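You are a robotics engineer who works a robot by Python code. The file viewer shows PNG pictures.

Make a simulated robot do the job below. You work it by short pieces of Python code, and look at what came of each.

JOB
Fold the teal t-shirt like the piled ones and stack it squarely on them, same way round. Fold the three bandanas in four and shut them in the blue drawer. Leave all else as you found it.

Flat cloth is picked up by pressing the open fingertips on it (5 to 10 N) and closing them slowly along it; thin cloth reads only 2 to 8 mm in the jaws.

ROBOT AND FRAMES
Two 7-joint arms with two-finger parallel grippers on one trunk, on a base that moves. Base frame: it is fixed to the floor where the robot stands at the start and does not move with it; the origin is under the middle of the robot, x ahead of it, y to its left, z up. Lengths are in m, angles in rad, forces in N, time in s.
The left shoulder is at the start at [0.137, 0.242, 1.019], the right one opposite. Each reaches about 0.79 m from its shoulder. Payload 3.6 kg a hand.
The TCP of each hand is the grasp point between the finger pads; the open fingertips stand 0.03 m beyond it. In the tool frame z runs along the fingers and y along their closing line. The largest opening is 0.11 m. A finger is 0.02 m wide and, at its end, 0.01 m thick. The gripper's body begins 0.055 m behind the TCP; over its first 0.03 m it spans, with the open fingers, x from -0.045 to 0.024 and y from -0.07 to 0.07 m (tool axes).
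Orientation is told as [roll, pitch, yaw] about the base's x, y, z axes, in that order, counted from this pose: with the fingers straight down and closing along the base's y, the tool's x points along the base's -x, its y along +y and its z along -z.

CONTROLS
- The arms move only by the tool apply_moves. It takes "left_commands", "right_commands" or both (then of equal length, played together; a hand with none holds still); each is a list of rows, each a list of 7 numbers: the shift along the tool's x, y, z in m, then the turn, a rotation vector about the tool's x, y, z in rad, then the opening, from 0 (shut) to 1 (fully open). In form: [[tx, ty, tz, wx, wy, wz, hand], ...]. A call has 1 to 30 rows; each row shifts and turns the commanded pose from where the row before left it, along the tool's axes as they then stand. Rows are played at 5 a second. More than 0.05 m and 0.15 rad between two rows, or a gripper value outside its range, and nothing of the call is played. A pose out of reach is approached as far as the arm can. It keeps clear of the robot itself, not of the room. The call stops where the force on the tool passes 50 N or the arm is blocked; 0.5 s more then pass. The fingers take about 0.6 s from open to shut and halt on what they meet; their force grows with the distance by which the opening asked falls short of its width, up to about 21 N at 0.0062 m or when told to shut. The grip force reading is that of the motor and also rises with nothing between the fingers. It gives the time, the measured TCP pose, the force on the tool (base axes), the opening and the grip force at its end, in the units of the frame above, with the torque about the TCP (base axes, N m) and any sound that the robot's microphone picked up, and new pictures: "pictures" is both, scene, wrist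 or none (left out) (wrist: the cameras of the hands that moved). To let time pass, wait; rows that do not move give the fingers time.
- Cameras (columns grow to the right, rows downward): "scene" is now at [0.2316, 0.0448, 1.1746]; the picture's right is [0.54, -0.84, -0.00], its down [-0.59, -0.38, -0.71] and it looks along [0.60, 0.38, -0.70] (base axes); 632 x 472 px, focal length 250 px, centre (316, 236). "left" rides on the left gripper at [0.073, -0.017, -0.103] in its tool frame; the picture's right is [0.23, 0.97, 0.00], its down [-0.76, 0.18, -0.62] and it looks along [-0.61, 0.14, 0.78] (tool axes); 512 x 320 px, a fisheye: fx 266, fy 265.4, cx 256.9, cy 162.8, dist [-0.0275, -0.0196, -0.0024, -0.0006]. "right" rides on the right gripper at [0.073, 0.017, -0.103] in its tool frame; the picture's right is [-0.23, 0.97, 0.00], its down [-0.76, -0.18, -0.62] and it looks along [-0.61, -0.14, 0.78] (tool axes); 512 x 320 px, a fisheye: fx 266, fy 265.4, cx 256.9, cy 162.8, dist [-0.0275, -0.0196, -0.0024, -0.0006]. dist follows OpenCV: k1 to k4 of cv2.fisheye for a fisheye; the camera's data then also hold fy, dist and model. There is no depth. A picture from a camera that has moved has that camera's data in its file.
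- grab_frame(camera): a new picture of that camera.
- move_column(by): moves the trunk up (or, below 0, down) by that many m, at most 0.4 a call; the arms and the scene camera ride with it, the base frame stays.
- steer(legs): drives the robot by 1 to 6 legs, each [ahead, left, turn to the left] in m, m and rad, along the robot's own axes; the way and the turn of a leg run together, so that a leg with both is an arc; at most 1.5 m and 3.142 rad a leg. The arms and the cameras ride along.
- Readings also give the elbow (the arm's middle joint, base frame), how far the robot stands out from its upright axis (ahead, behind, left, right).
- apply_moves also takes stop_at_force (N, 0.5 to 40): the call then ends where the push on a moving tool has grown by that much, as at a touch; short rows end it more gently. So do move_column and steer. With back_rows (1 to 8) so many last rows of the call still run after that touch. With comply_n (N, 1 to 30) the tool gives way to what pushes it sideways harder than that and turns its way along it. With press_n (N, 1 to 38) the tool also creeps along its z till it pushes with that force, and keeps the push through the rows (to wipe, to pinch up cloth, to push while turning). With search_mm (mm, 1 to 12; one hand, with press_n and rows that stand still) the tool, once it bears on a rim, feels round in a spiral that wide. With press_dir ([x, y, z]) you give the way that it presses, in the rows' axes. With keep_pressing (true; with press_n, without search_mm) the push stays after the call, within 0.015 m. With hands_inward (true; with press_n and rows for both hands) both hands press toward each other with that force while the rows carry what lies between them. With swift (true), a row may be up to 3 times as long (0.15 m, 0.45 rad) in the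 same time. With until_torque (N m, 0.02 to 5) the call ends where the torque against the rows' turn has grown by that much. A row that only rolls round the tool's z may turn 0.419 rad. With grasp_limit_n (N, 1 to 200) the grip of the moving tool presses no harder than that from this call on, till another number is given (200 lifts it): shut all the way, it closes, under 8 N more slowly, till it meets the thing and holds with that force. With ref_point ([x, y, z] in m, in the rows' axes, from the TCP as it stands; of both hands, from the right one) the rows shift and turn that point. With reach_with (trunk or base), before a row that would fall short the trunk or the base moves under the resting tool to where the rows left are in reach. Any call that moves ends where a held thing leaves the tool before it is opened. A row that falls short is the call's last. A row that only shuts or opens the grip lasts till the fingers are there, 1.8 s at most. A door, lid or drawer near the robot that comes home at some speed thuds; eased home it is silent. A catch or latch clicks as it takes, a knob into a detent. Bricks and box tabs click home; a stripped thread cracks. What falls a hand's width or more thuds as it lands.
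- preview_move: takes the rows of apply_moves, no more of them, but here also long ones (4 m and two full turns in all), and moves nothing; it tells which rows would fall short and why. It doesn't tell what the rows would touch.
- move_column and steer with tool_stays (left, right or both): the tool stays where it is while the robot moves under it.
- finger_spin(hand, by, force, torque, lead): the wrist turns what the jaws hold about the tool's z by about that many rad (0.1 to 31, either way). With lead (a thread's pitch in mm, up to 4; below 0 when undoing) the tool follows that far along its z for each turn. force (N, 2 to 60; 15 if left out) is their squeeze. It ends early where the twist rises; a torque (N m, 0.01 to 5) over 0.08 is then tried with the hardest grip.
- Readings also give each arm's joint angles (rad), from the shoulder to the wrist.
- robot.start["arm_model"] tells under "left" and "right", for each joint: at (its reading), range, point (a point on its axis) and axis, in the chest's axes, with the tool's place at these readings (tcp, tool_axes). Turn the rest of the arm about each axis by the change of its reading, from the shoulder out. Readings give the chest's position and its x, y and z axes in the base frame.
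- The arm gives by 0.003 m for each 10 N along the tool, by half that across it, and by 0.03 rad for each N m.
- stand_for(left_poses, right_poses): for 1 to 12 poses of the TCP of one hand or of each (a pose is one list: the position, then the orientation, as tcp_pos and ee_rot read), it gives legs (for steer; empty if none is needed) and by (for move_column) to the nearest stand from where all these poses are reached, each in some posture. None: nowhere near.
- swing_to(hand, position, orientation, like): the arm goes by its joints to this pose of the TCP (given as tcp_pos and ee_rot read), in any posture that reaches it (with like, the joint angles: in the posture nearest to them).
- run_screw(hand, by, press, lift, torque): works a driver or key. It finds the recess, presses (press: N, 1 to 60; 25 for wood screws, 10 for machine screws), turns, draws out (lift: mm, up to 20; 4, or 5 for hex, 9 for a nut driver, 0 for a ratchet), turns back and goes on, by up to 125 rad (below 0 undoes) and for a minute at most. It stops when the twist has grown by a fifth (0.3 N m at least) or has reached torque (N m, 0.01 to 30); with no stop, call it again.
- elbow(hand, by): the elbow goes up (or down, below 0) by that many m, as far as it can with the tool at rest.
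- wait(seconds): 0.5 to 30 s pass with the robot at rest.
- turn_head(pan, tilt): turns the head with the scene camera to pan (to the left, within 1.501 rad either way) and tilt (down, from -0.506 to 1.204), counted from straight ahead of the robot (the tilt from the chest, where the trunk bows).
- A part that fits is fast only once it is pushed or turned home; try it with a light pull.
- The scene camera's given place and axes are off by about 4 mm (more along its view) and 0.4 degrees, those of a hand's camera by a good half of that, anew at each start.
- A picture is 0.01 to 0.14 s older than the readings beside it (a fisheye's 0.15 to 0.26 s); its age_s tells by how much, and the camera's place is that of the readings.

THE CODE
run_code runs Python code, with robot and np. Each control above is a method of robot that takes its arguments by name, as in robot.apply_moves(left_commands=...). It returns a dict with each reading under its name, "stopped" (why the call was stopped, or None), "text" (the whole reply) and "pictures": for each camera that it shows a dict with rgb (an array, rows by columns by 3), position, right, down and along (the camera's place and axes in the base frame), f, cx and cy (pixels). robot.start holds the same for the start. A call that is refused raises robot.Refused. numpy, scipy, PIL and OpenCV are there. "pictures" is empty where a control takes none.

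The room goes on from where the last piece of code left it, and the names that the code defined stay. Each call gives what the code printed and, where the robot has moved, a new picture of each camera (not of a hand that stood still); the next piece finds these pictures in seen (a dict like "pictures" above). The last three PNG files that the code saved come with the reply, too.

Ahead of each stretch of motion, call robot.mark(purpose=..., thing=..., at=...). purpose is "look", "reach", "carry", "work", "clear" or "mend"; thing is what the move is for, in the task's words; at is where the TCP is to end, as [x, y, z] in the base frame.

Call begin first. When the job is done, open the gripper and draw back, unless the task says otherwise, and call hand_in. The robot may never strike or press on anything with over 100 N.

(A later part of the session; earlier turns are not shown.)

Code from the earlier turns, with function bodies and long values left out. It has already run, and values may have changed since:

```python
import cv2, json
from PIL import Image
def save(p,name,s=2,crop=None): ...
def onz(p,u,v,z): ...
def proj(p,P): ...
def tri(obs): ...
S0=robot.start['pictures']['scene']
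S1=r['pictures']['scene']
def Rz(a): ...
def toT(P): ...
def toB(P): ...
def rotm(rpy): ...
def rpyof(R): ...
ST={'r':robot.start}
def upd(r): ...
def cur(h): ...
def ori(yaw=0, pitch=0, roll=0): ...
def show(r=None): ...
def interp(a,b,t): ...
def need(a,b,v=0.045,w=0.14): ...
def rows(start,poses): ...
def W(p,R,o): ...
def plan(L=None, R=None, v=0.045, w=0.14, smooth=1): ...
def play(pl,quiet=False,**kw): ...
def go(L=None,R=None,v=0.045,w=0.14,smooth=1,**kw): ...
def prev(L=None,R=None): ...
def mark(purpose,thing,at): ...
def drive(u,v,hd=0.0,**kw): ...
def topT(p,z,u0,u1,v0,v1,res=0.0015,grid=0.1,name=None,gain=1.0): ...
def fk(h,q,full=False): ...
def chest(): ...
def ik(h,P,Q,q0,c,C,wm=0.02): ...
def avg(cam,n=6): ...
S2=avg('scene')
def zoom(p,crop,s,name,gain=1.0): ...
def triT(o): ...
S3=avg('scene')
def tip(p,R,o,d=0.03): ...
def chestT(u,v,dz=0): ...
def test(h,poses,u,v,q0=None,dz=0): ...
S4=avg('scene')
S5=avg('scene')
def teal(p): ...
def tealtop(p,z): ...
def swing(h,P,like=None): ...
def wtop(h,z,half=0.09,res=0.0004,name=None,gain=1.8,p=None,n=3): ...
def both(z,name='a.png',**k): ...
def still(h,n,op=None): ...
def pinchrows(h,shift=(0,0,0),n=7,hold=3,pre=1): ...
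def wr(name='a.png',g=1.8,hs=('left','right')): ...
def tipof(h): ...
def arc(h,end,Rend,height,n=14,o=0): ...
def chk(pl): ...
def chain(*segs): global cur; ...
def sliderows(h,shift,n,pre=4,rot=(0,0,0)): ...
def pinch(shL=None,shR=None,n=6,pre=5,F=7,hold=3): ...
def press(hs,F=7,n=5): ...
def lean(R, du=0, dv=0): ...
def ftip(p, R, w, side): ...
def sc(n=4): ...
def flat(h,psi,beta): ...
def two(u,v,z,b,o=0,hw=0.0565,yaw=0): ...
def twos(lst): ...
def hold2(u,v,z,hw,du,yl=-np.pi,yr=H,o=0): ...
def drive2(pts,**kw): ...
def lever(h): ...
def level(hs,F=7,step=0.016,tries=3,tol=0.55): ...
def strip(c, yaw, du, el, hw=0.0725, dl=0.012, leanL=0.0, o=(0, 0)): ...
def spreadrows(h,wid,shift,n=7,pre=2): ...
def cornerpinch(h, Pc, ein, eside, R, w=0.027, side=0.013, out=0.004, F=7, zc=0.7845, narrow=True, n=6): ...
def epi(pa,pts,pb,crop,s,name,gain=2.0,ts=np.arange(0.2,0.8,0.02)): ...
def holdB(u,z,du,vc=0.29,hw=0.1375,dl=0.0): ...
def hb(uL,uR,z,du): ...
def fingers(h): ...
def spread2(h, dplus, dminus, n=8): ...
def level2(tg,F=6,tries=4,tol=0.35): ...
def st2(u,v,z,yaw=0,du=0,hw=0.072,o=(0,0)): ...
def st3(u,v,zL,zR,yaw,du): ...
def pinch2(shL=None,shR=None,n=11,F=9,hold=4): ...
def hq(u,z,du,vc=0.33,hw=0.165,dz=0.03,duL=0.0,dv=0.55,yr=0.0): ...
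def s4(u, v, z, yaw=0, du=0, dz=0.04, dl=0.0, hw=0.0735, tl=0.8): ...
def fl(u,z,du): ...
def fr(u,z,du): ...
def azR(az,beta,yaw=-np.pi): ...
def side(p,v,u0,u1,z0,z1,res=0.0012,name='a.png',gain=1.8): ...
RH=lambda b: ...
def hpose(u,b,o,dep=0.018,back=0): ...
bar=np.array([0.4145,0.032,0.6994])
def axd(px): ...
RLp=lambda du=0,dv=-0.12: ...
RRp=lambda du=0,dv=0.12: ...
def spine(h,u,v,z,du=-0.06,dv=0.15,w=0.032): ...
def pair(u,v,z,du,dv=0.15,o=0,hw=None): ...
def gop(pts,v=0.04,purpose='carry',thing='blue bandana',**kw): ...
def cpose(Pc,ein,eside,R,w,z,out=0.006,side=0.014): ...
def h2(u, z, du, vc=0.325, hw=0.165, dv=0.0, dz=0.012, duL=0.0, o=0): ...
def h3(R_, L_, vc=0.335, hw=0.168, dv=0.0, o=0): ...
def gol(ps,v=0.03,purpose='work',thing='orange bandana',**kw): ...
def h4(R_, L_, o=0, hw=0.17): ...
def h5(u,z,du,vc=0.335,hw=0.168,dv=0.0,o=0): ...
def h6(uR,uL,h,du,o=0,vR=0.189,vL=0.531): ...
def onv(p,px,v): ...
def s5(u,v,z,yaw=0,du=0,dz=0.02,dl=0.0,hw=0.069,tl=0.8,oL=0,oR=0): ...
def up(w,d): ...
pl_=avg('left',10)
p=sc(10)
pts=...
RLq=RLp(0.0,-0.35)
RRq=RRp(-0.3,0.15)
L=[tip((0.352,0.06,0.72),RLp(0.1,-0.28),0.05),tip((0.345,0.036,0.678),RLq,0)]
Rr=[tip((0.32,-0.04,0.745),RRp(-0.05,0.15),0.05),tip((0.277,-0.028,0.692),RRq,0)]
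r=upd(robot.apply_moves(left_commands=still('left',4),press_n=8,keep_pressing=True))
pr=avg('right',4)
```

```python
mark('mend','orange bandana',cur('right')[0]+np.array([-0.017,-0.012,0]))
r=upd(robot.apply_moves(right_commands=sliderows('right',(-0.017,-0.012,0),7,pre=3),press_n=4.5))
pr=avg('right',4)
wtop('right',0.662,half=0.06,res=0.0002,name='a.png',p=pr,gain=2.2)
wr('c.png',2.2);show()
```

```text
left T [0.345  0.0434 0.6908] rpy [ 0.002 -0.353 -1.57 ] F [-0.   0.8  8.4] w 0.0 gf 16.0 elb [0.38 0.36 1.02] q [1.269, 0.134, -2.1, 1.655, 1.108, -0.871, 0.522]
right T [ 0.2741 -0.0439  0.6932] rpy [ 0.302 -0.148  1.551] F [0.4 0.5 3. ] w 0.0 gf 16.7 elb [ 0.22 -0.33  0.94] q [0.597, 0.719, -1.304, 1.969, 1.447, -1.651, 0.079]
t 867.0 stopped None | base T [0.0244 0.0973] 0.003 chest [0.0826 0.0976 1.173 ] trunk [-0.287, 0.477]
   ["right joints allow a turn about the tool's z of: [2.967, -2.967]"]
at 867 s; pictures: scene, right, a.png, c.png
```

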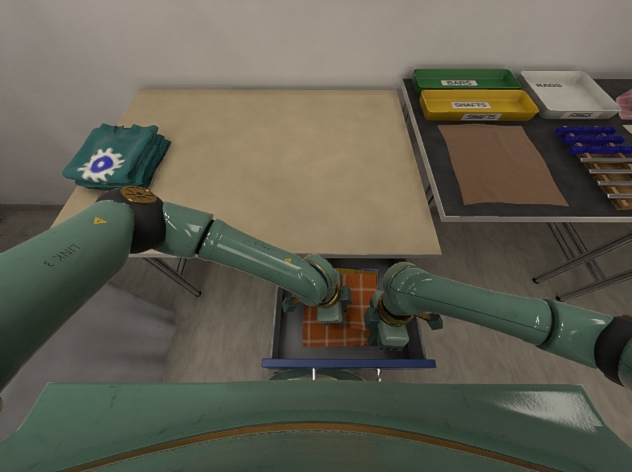

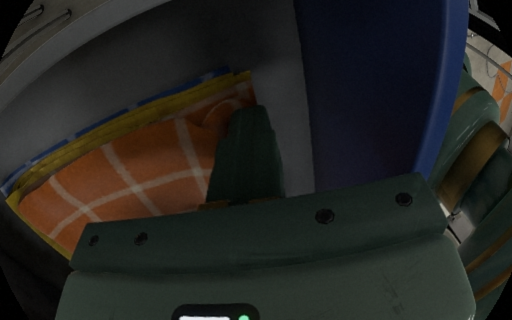

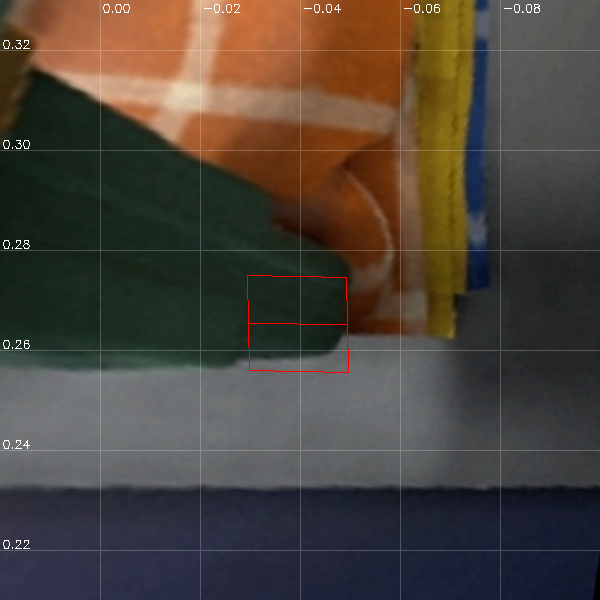

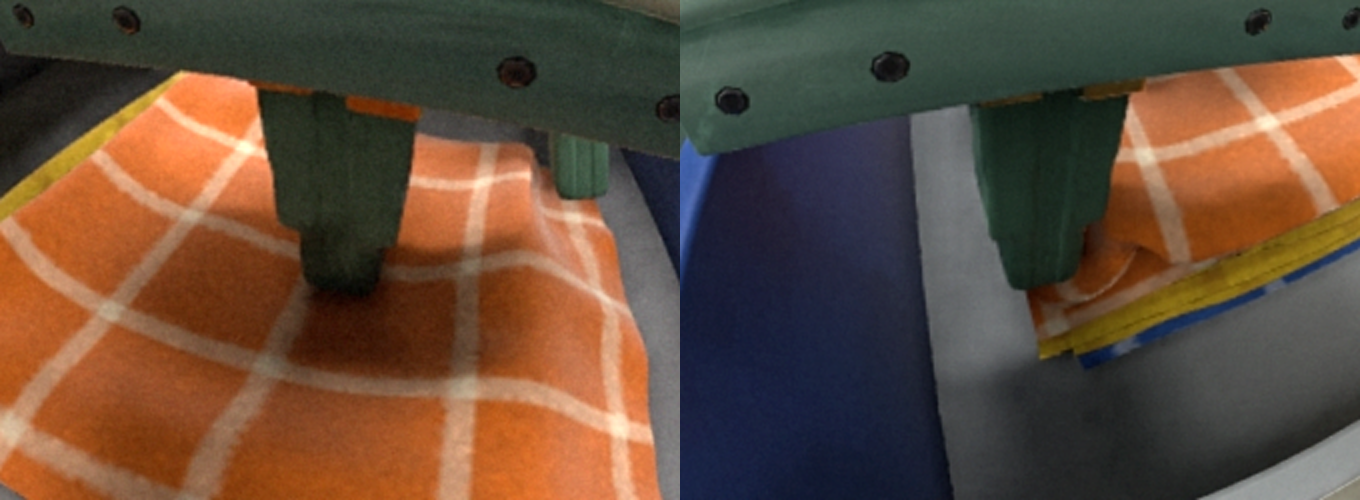

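```python
r=upd(robot.apply_moves(right_commands=sliderows('right',(-0.008,-0.003,0),4,pre=0),press_n=4.5))
P,R,o=cur('right');print(tipof('right'),r['right_force'])
mark('clear','orange bandana',P+np.array([0.012,0.004,0.04]))
go(R=[W(P+np.array([0.002,0,0.015]),R,0),W(P+np.array([0.012,0.004,0.04]),R,0)],v=0.02)
pr=avg('right',6)
wtop('right',0.662,half=0.06,res=0.0002,name='a.png',p=pr,gain=2.2)
wr('c.png',2.2)
```

```text
[ 0.2571 -0.0429  0.6633] [0.2, 0.3, 2.3]
left T [0.345  0.0434 0.6908] rpy [ 0.002 -0.351 -1.57 ] F [-0.2  1.2  8.5] w 0.0 gf 16.5 elb [0.38 0.36 1.02] q [1.269, 0.134, -2.1, 1.655, 1.108, -0.871, 0.524]
right T [ 0.277  -0.0437  0.7318] rpy [ 0.304 -0.147  1.549] F [-0.6 -0.1 -0.2] w 0.0 gf 16.1 elb [ 0.23 -0.34  0.96] q [0.667, 0.754, -1.307, 2.082, 1.545, -1.737, 0.187]
t 869.7 stopped None | base T [0.0244 0.0973] 0.003 chest [0.0827 0.0975 1.173 ] trunk [-0.286, 0.477]
   ["right joints allow a turn about the tool's z of: [2.793, -3.142]"]
at 870 s; pictures: scene, right, a.png, c.png
```

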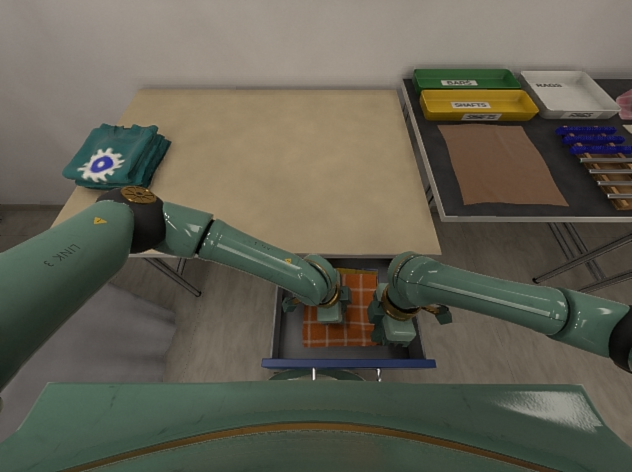

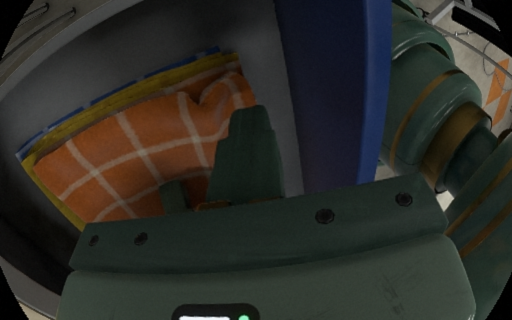

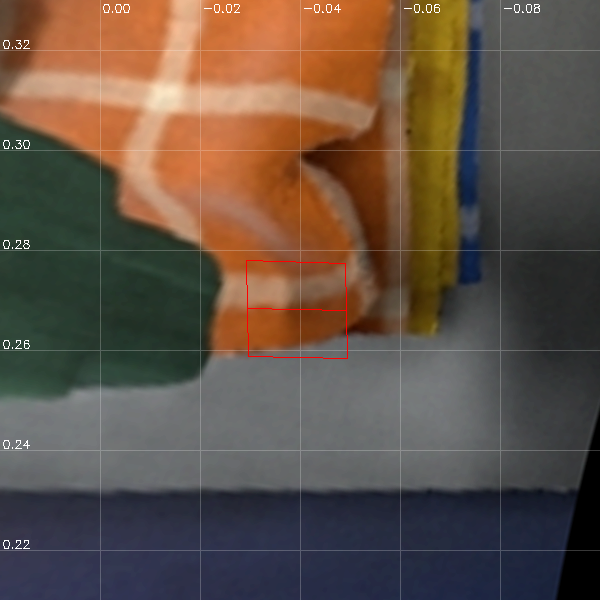

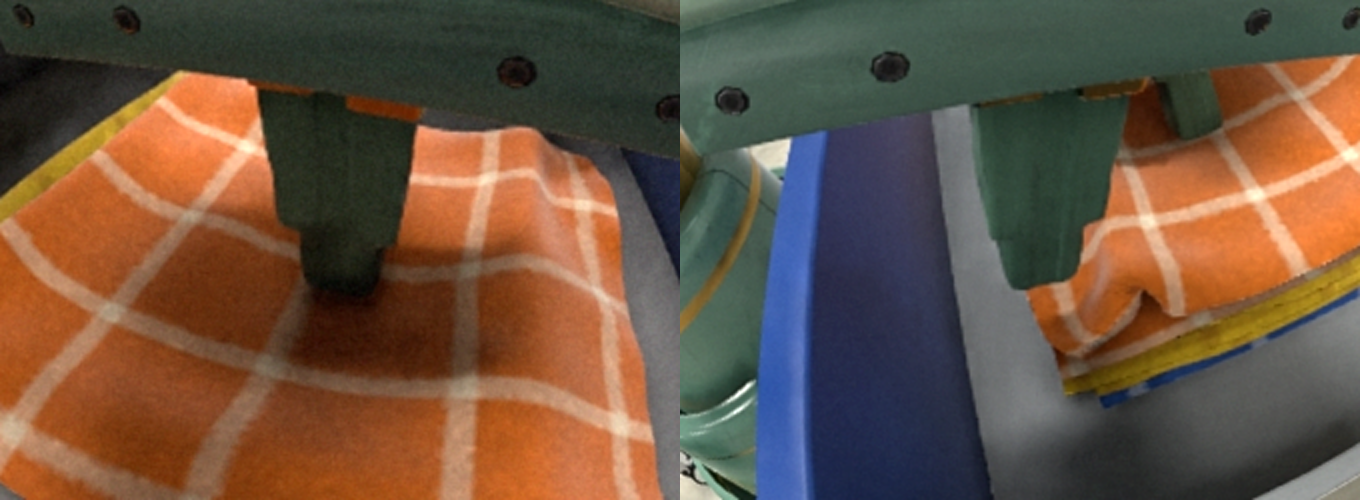

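```python
pr=avg('right',4);p=sc()
topT(pr,0.75,0.10,0.34,-0.18,0.14,0.0005,0.02,'a.png',2.0)
def pp(u,b,v=-0.075,z=0.722,dv=0.1): return tip((u,v,z),RRp(b,dv),0)
for b0,v0,dv in((0.1,-0.075,0.1),(0.0,-0.075,0.1),(0.2,-0.09,0.2),(0.0,-0.09,0.0),(0.1,-0.09,0.3)):
    Rr=[tip((0.26,-0.05,0.77),RRp(-0.25,0.15),0),pp(0.195,b0-0.1,v0,0.772,dv),pp(0.192,b0,v0,0.725,dv),pp(0.30,0.35,v0,0.722,dv),pp(0.457,0.7,v0,0.715,dv)]
    Ll=[tip((0.345,0.04,0.72),RLq,0),tip((0.345,0.12,0.85),RLp(0,-0.2),0.3),tip((0.36,0.25,0.88),RLp(0,-0.1),0.5),tip((0.36,0.3,0.88),RLp(0,-0.1),0.5),tip((0.36,0.3,0.88),RLp(0,-0.1),0.5)]
    pl=plan(Ll,Rr,v=0.04);print(b0,v0,dv,len(pl['right']));chk(pl)
print(ST['r']['text'])
```

```text
0.1 -0.075 0.1 17
right hand would fall short: row 5, 6, 7 (row 5: joint 4 at its end (1 is at the shoulder); short by 0.011 m and 0.035 rad; another posture of the arm reaches the last pose; with reach_with the robot looks for a place from which the rows are in reach)
0.0 -0.075 0.1 16
right hand would fall short: row 5, 6 (row 5: joint 4 at its end (1 is at the shoulder); short by 0.008 m and 0.017 rad; another posture of the arm reaches the last pose; with reach_with the robot looks for a place from which the rows are in reach)
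0.2 -0.09 0.2 17
right hand would fall short: row 5, 6, 7 (row 5: joint 4 at its end (1 is at the shoulder); short by 0.022 m and 0.087 rad; another posture of the arm reaches the last pose; with reach_with the robot looks for a place from which the rows are in reach)
0.0 -0.09 0.0 16
right hand would fall short: row 5, 6 (row 5: joint 4 at its end (1 is at the shoulder); short by 0.008 m and 0.017 rad; another posture of the arm reaches the last pose; with reach_with the robot looks for a place from which the rows are in reach)
0.1 -0.09 0.3 17
right hand would fall short: row 5, 6, 7 (row 5: joint 4 at its end (1 is at the shoulder); short by 0.014 m and 0.052 rad; another posture of the arm reaches the last pose; with reach_with the robot looks for a place from which the rows are in reach)
time_s: 869.7
left_tcp_pos: [0.3287, 0.1134, 0.6908]
left_ee_rot: [0.002, -0.351, -1.363]
left_force: [-0.4, 1.1, 8.5]
left_still pressing with: 8
left_torque: [0.07, 0.04, 0.0]
left_width: 0.0
left_grip_force: 16.5
left_joint angles: [1.269, 0.134, -2.1, 1.655, 1.108, -0.871, 0.524]
left_elbow: [0.2938, 0.4259, 1.017]
right_tcp_pos: [0.2801, 0.0142, 0.7318]
right_ee_rot: [0.304, -0.147, 1.756]
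right_force: [-0.6, -0.2, -0.2]
right_torque: [0.05, -0.06, 0.01]
right_width: 0.0
right_grip_force: 16.1
right_joint angles: [0.667, 0.754, -1.307, 2.082, 1.545, -1.737, 0.187]
right_elbow: [0.2929, -0.283, 0.9582]
right joints allow a turn about the tool's z of: [2.793, -3.142]
trunk travel left (down, up): [-0.286, 0.477]
robot x, y, heading: [0.0039, 0.1002, 0.21]
stands out: [0.42, 0.32, 0.32, 0.5]
chest position: [0.0609, 0.1124, 1.173]
chest axes: [[0.966, 0.2031, -0.1602], [-0.2058, 0.9786, 0.0], [0.1567, 0.033, 0.9871]]
head pan, tilt: [0.002, 1.051]
at 870 s; pictures: scene, a.png
```

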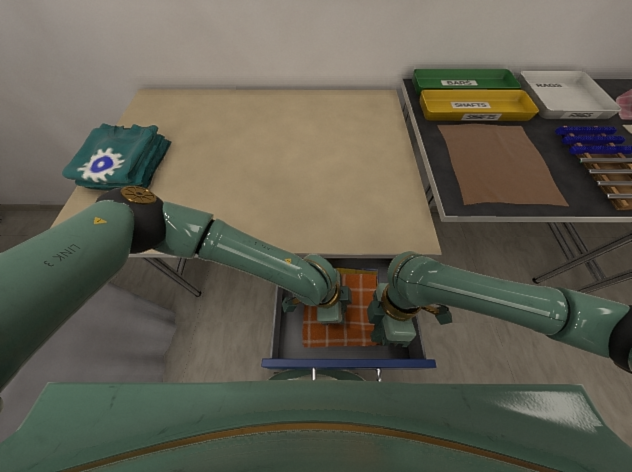

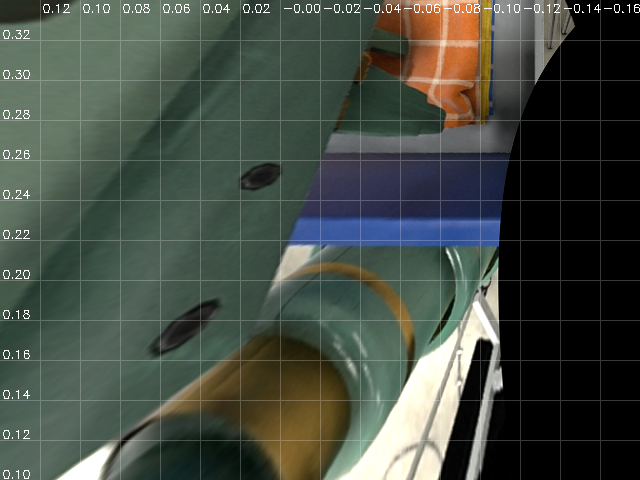

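```python
v0,dv=-0.078,0.1
Rr=[tip((0.255,-0.055,0.765),RRp(-0.28,0.14),0),pp(0.205,-0.25,v0,0.77,dv),pp(0.193,-0.18,v0,0.755,dv),pp(0.196,-0.08,v0,0.725,dv)]
Ll=[tip((0.345,0.045,0.73),RLq,0),tip((0.34,0.09,0.81),RLp(0,-0.3),0.2),tip((0.34,0.18,0.86),RLp(0,-0.2),0.5),tip((0.35,0.29,0.87),RLp(0,-0.1),0.8)]
pl=plan(Ll,Rr,v=0.035)
pl2=plan(Ll+[Ll[-1]]*3,Rr+[pp(0.26,0.05,v0,0.722,dv),pp(0.36,0.4,v0,0.718,dv),pp(0.46,0.7,v0,0.715,dv)],v=0.04)
if chk(pl) and chk(pl2):
    mark('reach','blue drawer',Rr[-1][0]);play(pl,stop_at_force=None) if False else play(pl)
    p=sc(8);zoom(p,(250,240,450,380),6,'a.png',1.5);wr('c.png',2.0)
```

```text
every row is in reach
every row is in reach
left T [0.3517 0.2938 0.8969] rpy [-0.005 -0.1   -1.57 ] F [-0.3 -0.4  0. ] w 0.0884 gf 0.1 elb [0.31 0.57 1.21] q [1.991, 0.915, -2.222, 2.429, 1.691, -1.253, 0.283]
right T [ 0.1987 -0.0806  0.7542] rpy [ 0.08  -0.103  1.563] F [-0.3  0.1  0.1] w 0.0 gf 16.3 elb [ 0.17 -0.38  0.98] q [0.489, 0.965, -1.433, 2.461, 1.059, -1.728, 0.421]
t 873.2 stopped None | base T [0.0244 0.0973] 0.003 chest [0.0831 0.0976 1.1729] trunk [-0.286, 0.477]
   ["left joints allow a turn about the tool's z of: [3.316, -2.618]", "right joints allow a turn about the tool's z of: [3.491, -3.84]"]
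at 873 s; pictures: scene, right, left, a.png, c.png
```

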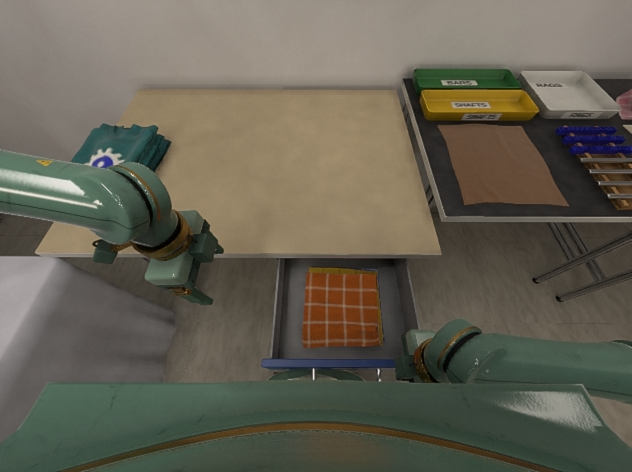

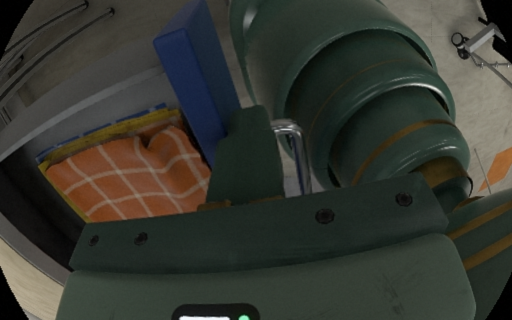

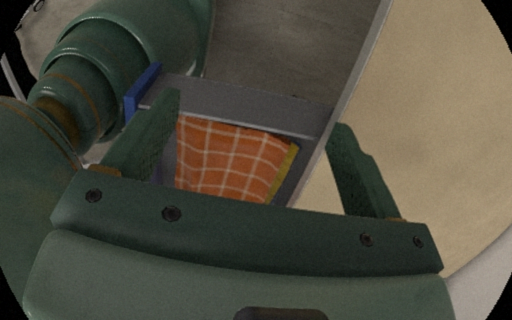

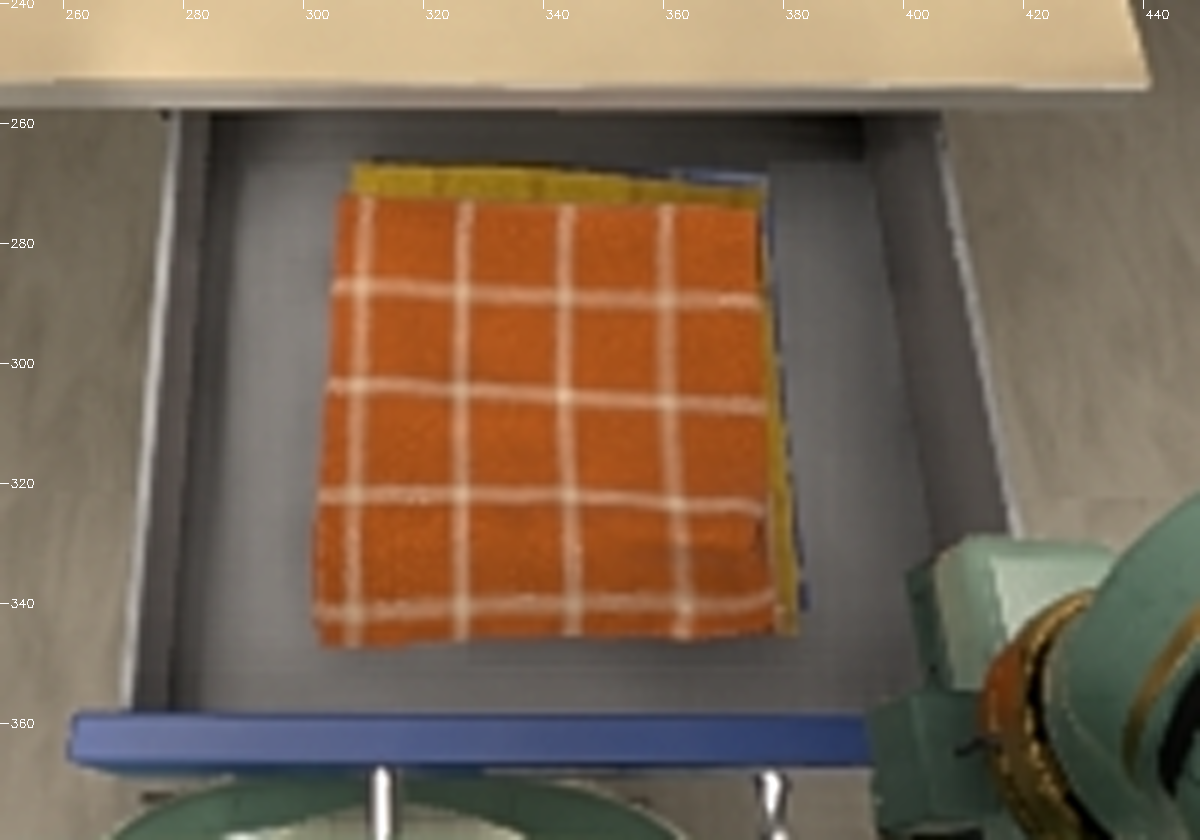

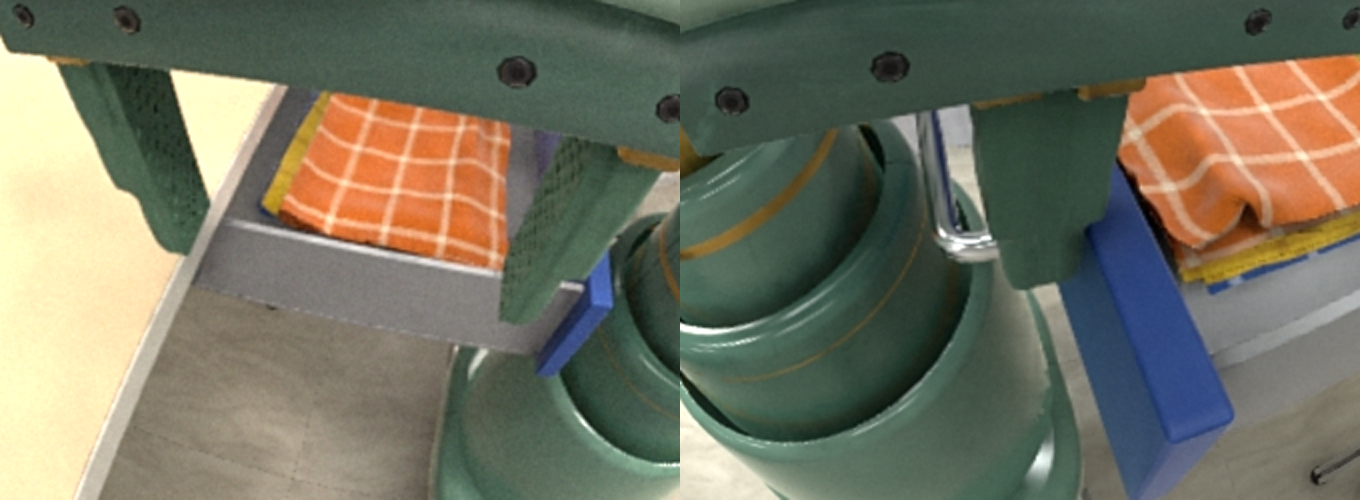

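```python
Rr=[pp(0.215,-0.03,v0,0.724,dv),pp(0.26,0.1,v0,0.722,dv),pp(0.36,0.42,v0,0.718,dv),pp(0.438,0.68,v0,0.715,dv)]
pl=plan(None,Rr,v=0.018)
if chk(pl):
    mark('work','blue drawer',pp(0.46,0.7,v0,0.715,dv)[0]);r=play(pl)
    print(tipof('right'))
    wr('c.png',2.0,hs=('right',))
```

```text
every row is in reach
left T [0.3502 0.2936 0.8978] rpy [-0.003 -0.1   -1.57 ] F [ 0.1 -0.5  0. ] w 0.0884 gf 0.1 elb [0.31 0.57 1.21] q [1.993, 0.916, -2.222, 2.433, 1.693, -1.255, 0.284]
right T [ 0.4153 -0.0808  0.7409] rpy [-0.683 -0.084  1.605] F [-10.   -3.2   6.4] w 0.0 gf 16.4 elb [ 0.2  -0.36  0.96] q [0.55, 0.843, -1.319, 2.117, 0.293, -1.367, 0.278]
t 876.4 stopped None | base T [0.0244 0.0973] 0.003 chest [0.0821 0.0971 1.1729] trunk [-0.286, 0.477]
   ["right joints allow a turn about the tool's z of: [3.665, -4.189]"]
[ 0.4341 -0.0782  0.7177]
at 877 s; pictures: scene, right, c.png
```

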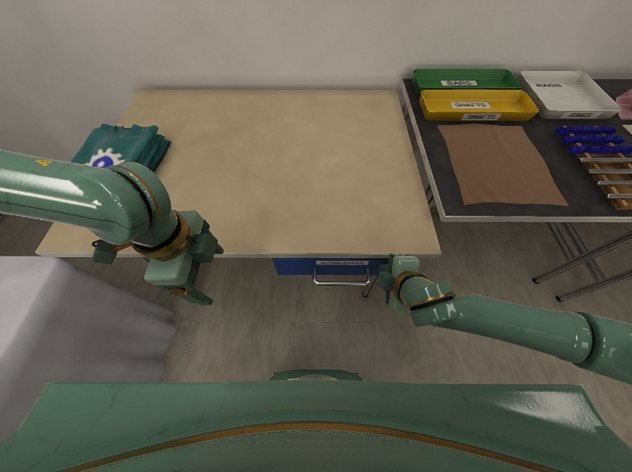

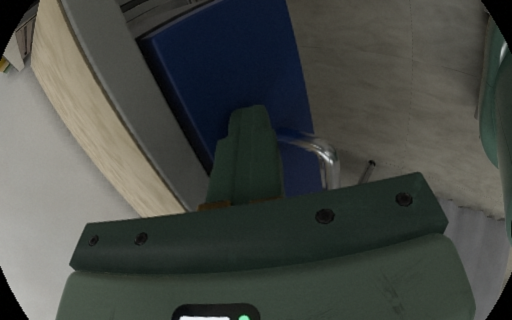

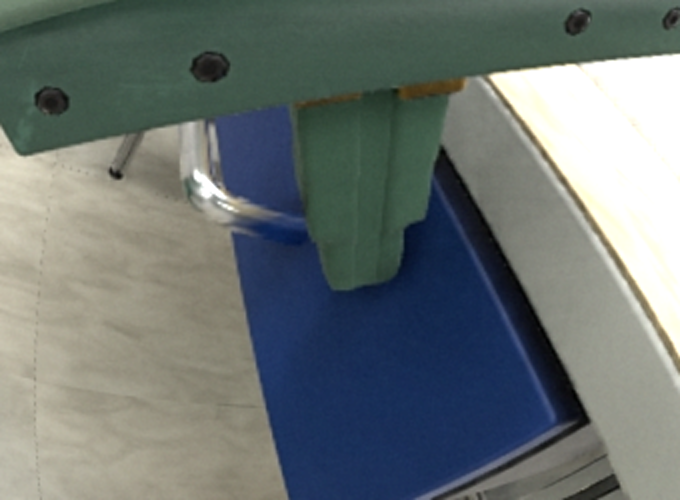

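```python
Rr=[pp(0.446,0.86,v0,0.711,dv)]
pl=plan(None,Rr,v=0.006,w=0.06)
if chk(pl):
    r=play(pl);print(tipof('right'))
    P,R,o=cur('right')
    r=play(plan(None,[W(P+np.array([0.032,0,0]),R,0)],v=0.003),stop_at_force=10)
    print(tipof('right'))
    wr('c.png',2.0,hs=('right',))
    p=sc(8);zoom(p,(250,230,450,320),6,'a.png',1.5)
```

```text
every row is in reach
left T [0.3504 0.2939 0.8976] rpy [-0.005 -0.1   -1.57 ] F [ 0.2 -0.6  0. ] w 0.0884 gf 0.0 elb [0.31 0.57 1.21] q [1.993, 0.916, -2.222, 2.433, 1.693, -1.255, 0.284]
right T [ 0.4246 -0.0799  0.731 ] rpy [-0.868 -0.089  1.615] F [-7.1 -0.1  6. ] w 0.0 gf 16.9 elb [ 0.18 -0.35  0.95] q [0.475, 0.815, -1.33, 2.032, -0.052, -1.267, 0.38]
t 877.7 stopped None | base T [0.0244 0.0973] 0.003 chest [0.0824 0.0973 1.1728] trunk [-0.286, 0.477]
   ["right joints allow a turn about the tool's z of: [3.84, -4.363]"]
[ 0.4474 -0.0771  0.7117]
left T [0.3504 0.2938 0.8979] rpy [-0.003 -0.1   -1.57 ] F [-0.3 -0.4  0.2] w 0.0884 gf 0.0 elb [0.31 0.57 1.21] q [1.995, 0.916, -2.222, 2.433, 1.693, -1.255, 0.284]
right T [ 0.4272 -0.0801  0.7308] rpy [-0.864 -0.089  1.615] F [-6.1 -1.4  3.6] w 0.0 gf 16.8 elb [ 0.18 -0.35  0.95] q [0.476, 0.813, -1.325, 2.028, -0.042, -1.264, 0.374]
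t 879.1 stopped stopped in row 5 (right hand): the force on the tool changed by as much as was asked; the commanded pose now lies on the row's line, as far along as the tool got | base T [0.0246 0.0972] 0.003 chest [0.0824 0.0972 1.1729] trunk [-0.286, 0.477]
   ["right joints allow a turn about the tool's z of: [3.84, -4.363]", 'heard: thud', "stopped in row 5 (right hand): the force on the tool changed by as much as was asked; the commanded pose now lies on the row's line, as far along as the tool got"]
[ 0.4499 -0.0774  0.7114]
at 879 s; pictures: scene, right, c.png, a.png
```

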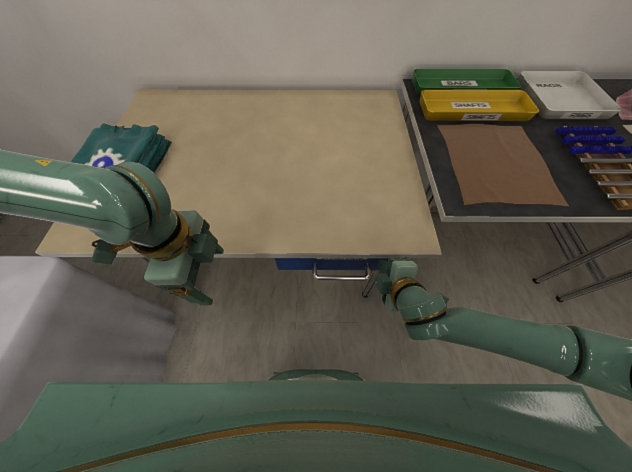

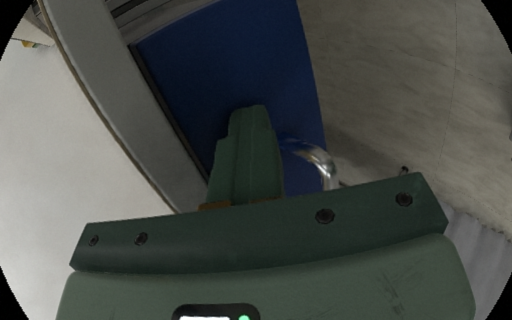

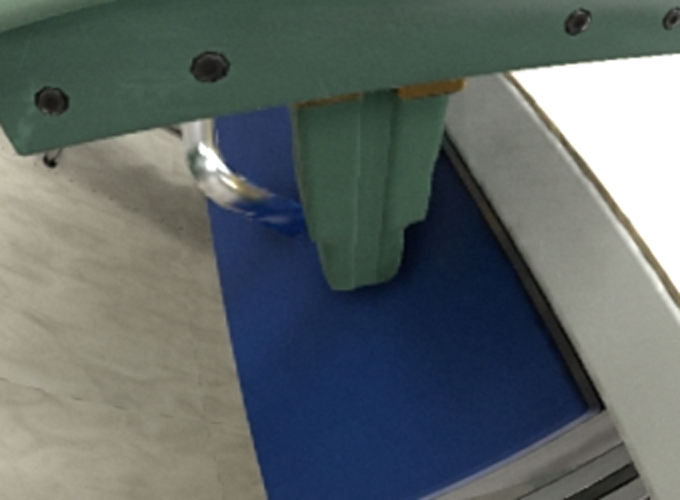

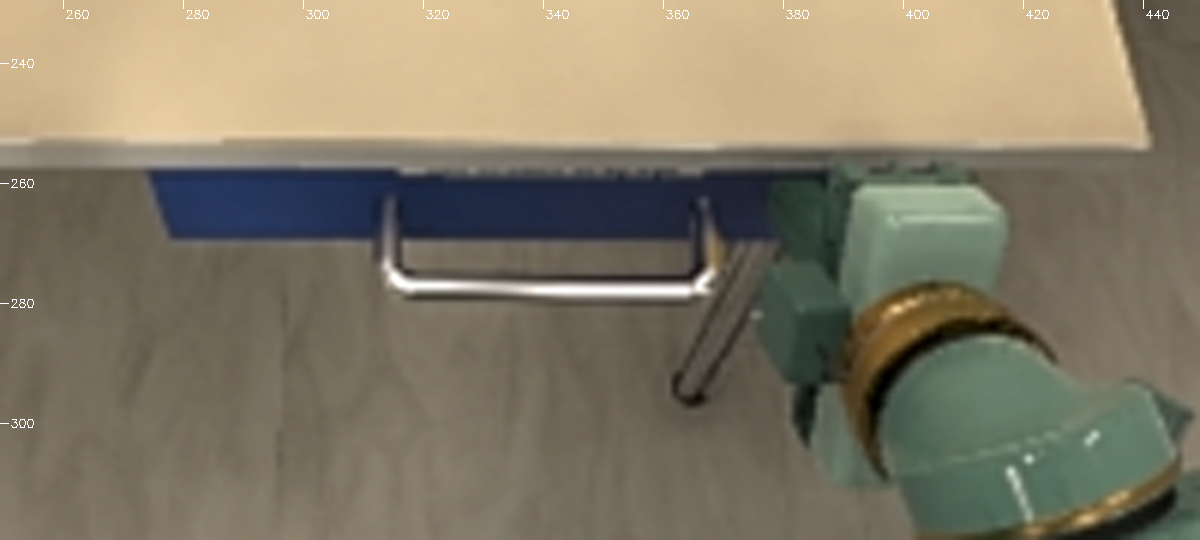

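```python
print('bar scene',toT(onz(p,340,277.7,0.6994)),'shut bar',bar)
pr=avg('right',10);zoom(pr,(90,0,260,130),6,'a.png',2.4)
pl_=avg('left',6);save(np.clip(pl_['rgb']*1.6,0,255),'b.png',2)
topT(pr,0.6994,0.36,0.52,-0.10,0.08,0.0003,0.02,'c.png',2.0)
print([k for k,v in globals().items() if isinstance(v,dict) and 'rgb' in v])
```

```text
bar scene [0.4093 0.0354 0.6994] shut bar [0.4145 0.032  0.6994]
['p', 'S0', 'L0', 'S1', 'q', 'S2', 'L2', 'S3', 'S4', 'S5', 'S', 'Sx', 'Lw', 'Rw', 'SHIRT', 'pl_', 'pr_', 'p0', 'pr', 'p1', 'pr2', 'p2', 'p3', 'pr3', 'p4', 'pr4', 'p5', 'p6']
at 879 s; pictures: a.png, b.png, c.png
```

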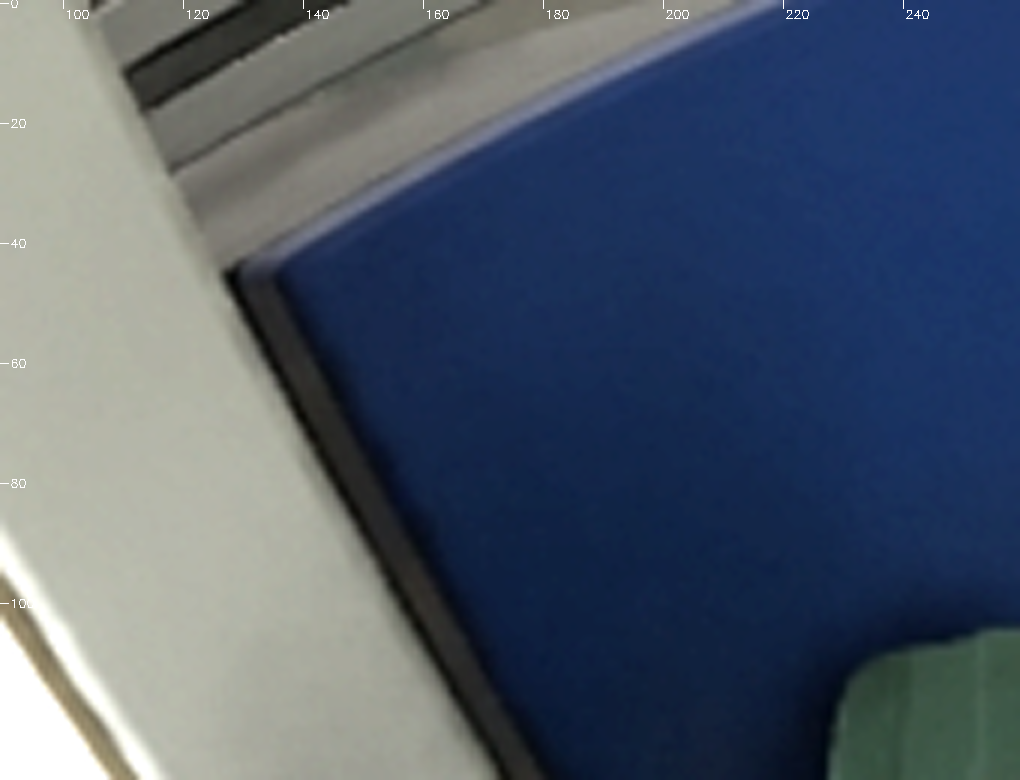

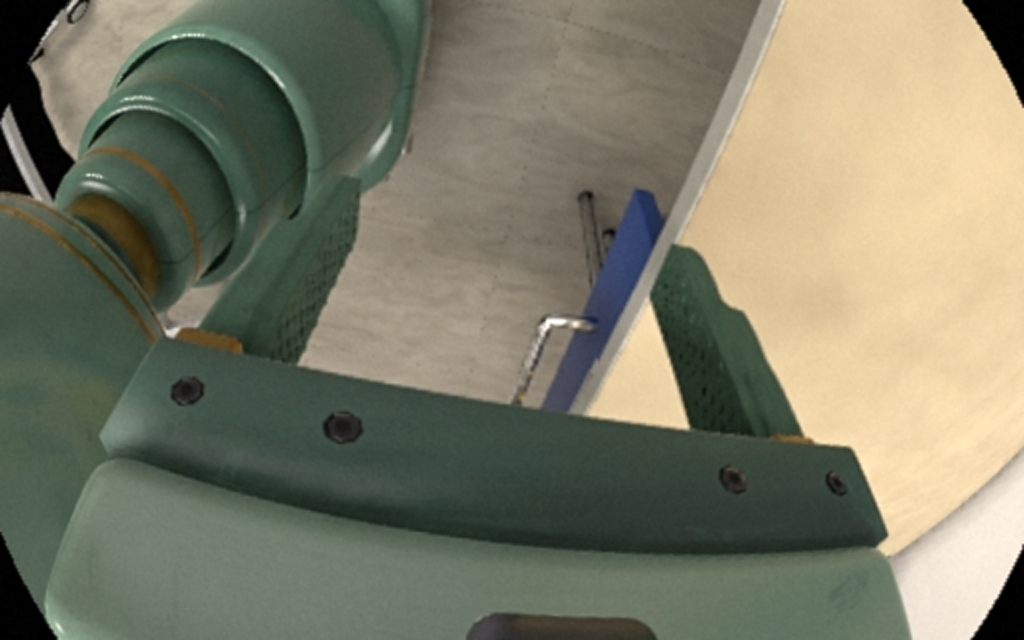

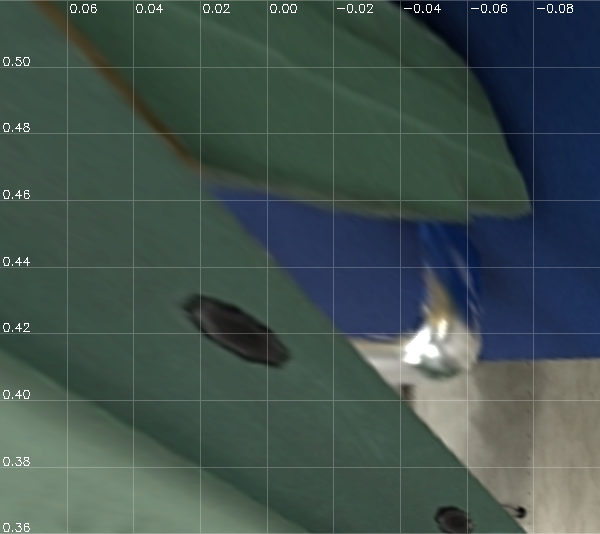

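```python
Rr=[tip((0.415,-0.09,0.715),RRp(0.75,0.1),0),tip((0.36,-0.13,0.75),RRp(0.35,0.1),0.3),tip((0.34,-0.19,0.82),RRp(0.0,0.1),0.8)]
pl=plan(None,Rr,v=0.035)
if chk(pl):
    mark('clear','blue drawer',Rr[-1][0]);play(pl)
p=sc(8);save(p,'a.png',2)
print('bar scene',toT(onz(p,340,277.7,0.6994)))
ims=[]
for q in (robot.start['pictures']['scene'],S0,S1,S2,S3,S4):
    ims.append(cv2.resize(np.asarray(q['rgb'],np.uint8),(474,354)))
Image.fromarray(np.vstack([np.hstack(ims[:3]),np.hstack(ims[3:])])).save('b.png')
```

```text
every row is in reach
left T [0.3511 0.2935 0.8976] rpy [-0.005 -0.1   -1.57 ] F [-0.1 -0.1  0.2] w 0.0884 gf 0.2 elb [0.31 0.57 1.21] q [1.993, 0.916, -2.222, 2.433, 1.693, -1.255, 0.284]
right T [ 0.3408 -0.1937  0.8471] rpy [ 0.003 -0.11   1.568] F [-0.1  0.  -0.1] w 0.0884 gf 0.1 elb [ 0.17 -0.44  1.1 ] q [0.845, 1.337, -1.161, 2.365, 1.621, -1.545, -0.098]
t 881.3 stopped None | base T [0.0244 0.0973] 0.003 chest [0.0834 0.0973 1.1727] trunk [-0.286, 0.477]
   ["right joints allow a turn about the tool's z of: [2.967, -2.793]"]
bar scene [0.4097 0.0353 0.6994]
at 881 s; pictures: scene, right, a.png, b.png
```

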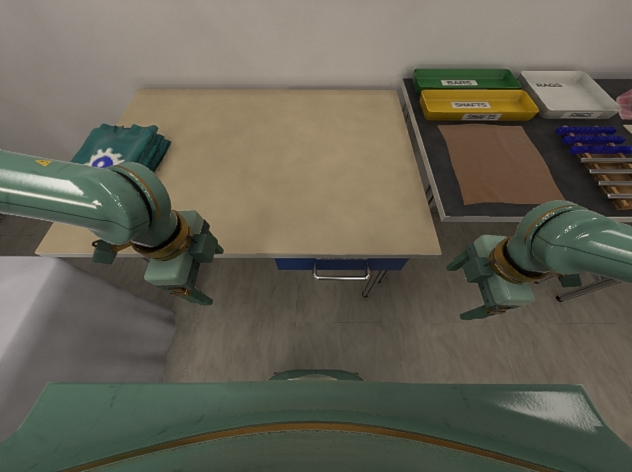

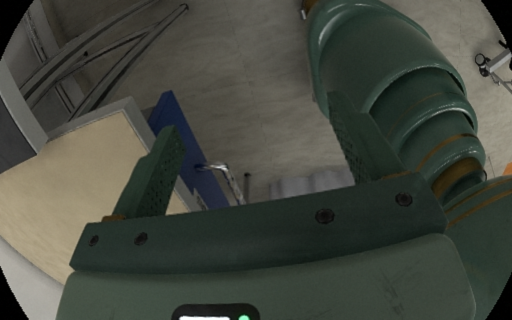

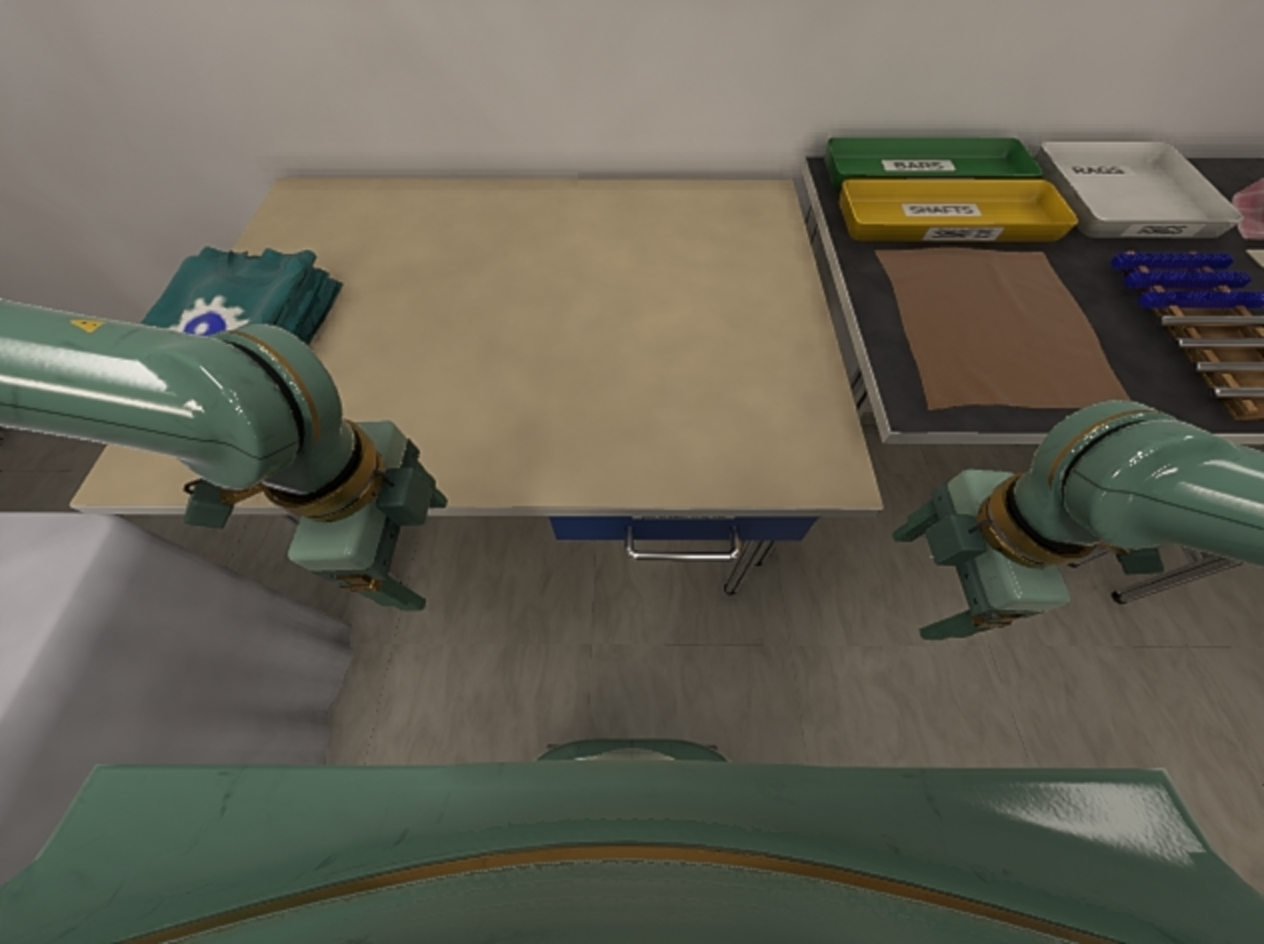

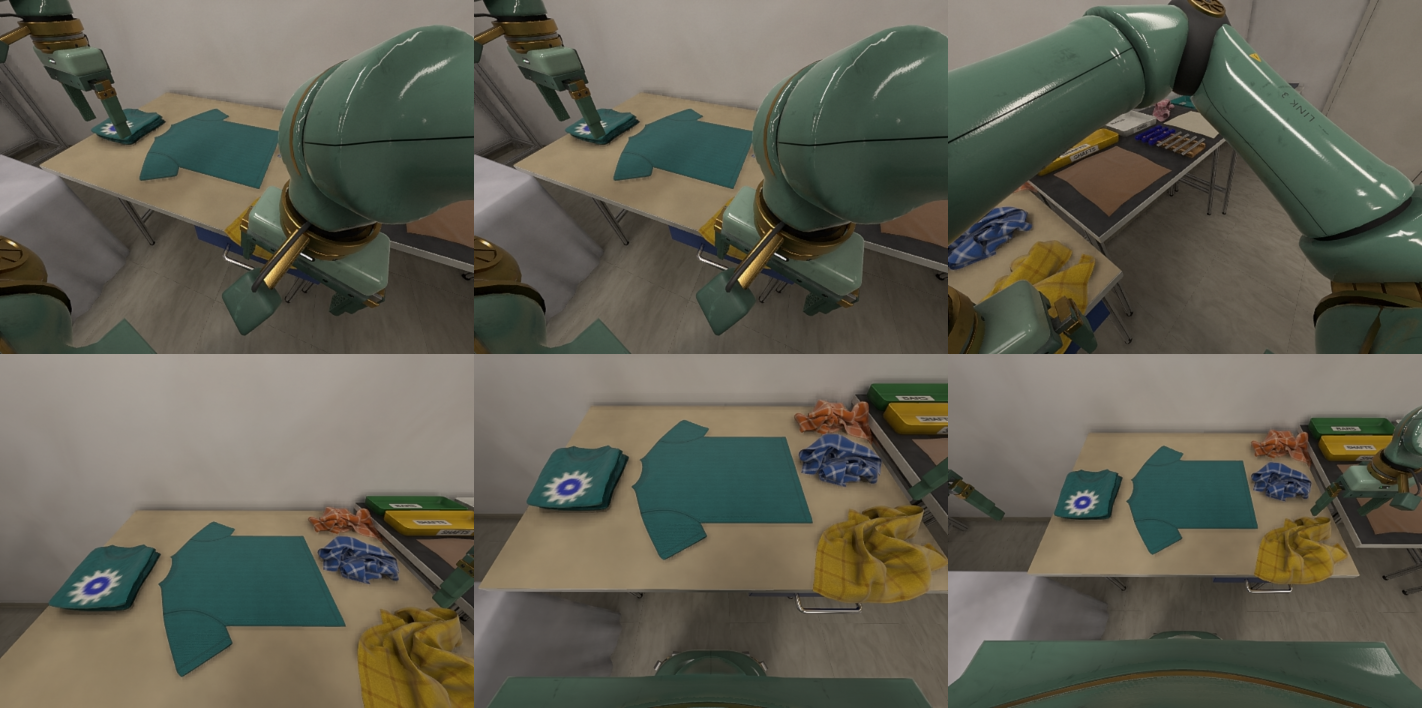

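```python
ims=[np.vstack([topT(q,0.6994,0.36,0.48,-0.10,0.16,0.0006,0.02,None,1.5),topT(q,0.781,0.38,0.50,0.16,0.42,0.0006,0.02,None,1.5)]) for q in (S4,S5,p)]
Image.fromarray(np.hstack([i[:400,:433] for i in ims])).save('a.png')
```

```text
at 881 s; pictures: a.png
```

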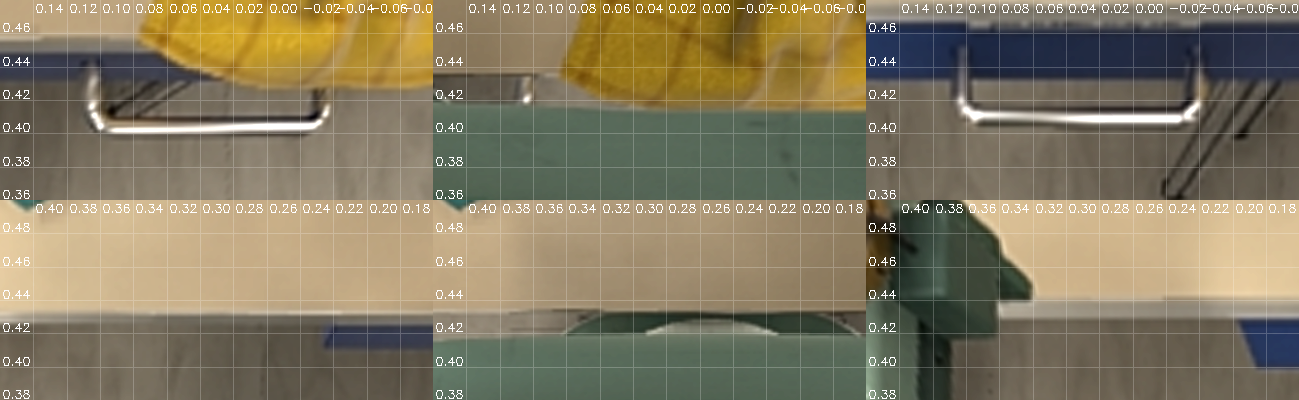

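Request:
hand_in()

```text
Handed in.
```

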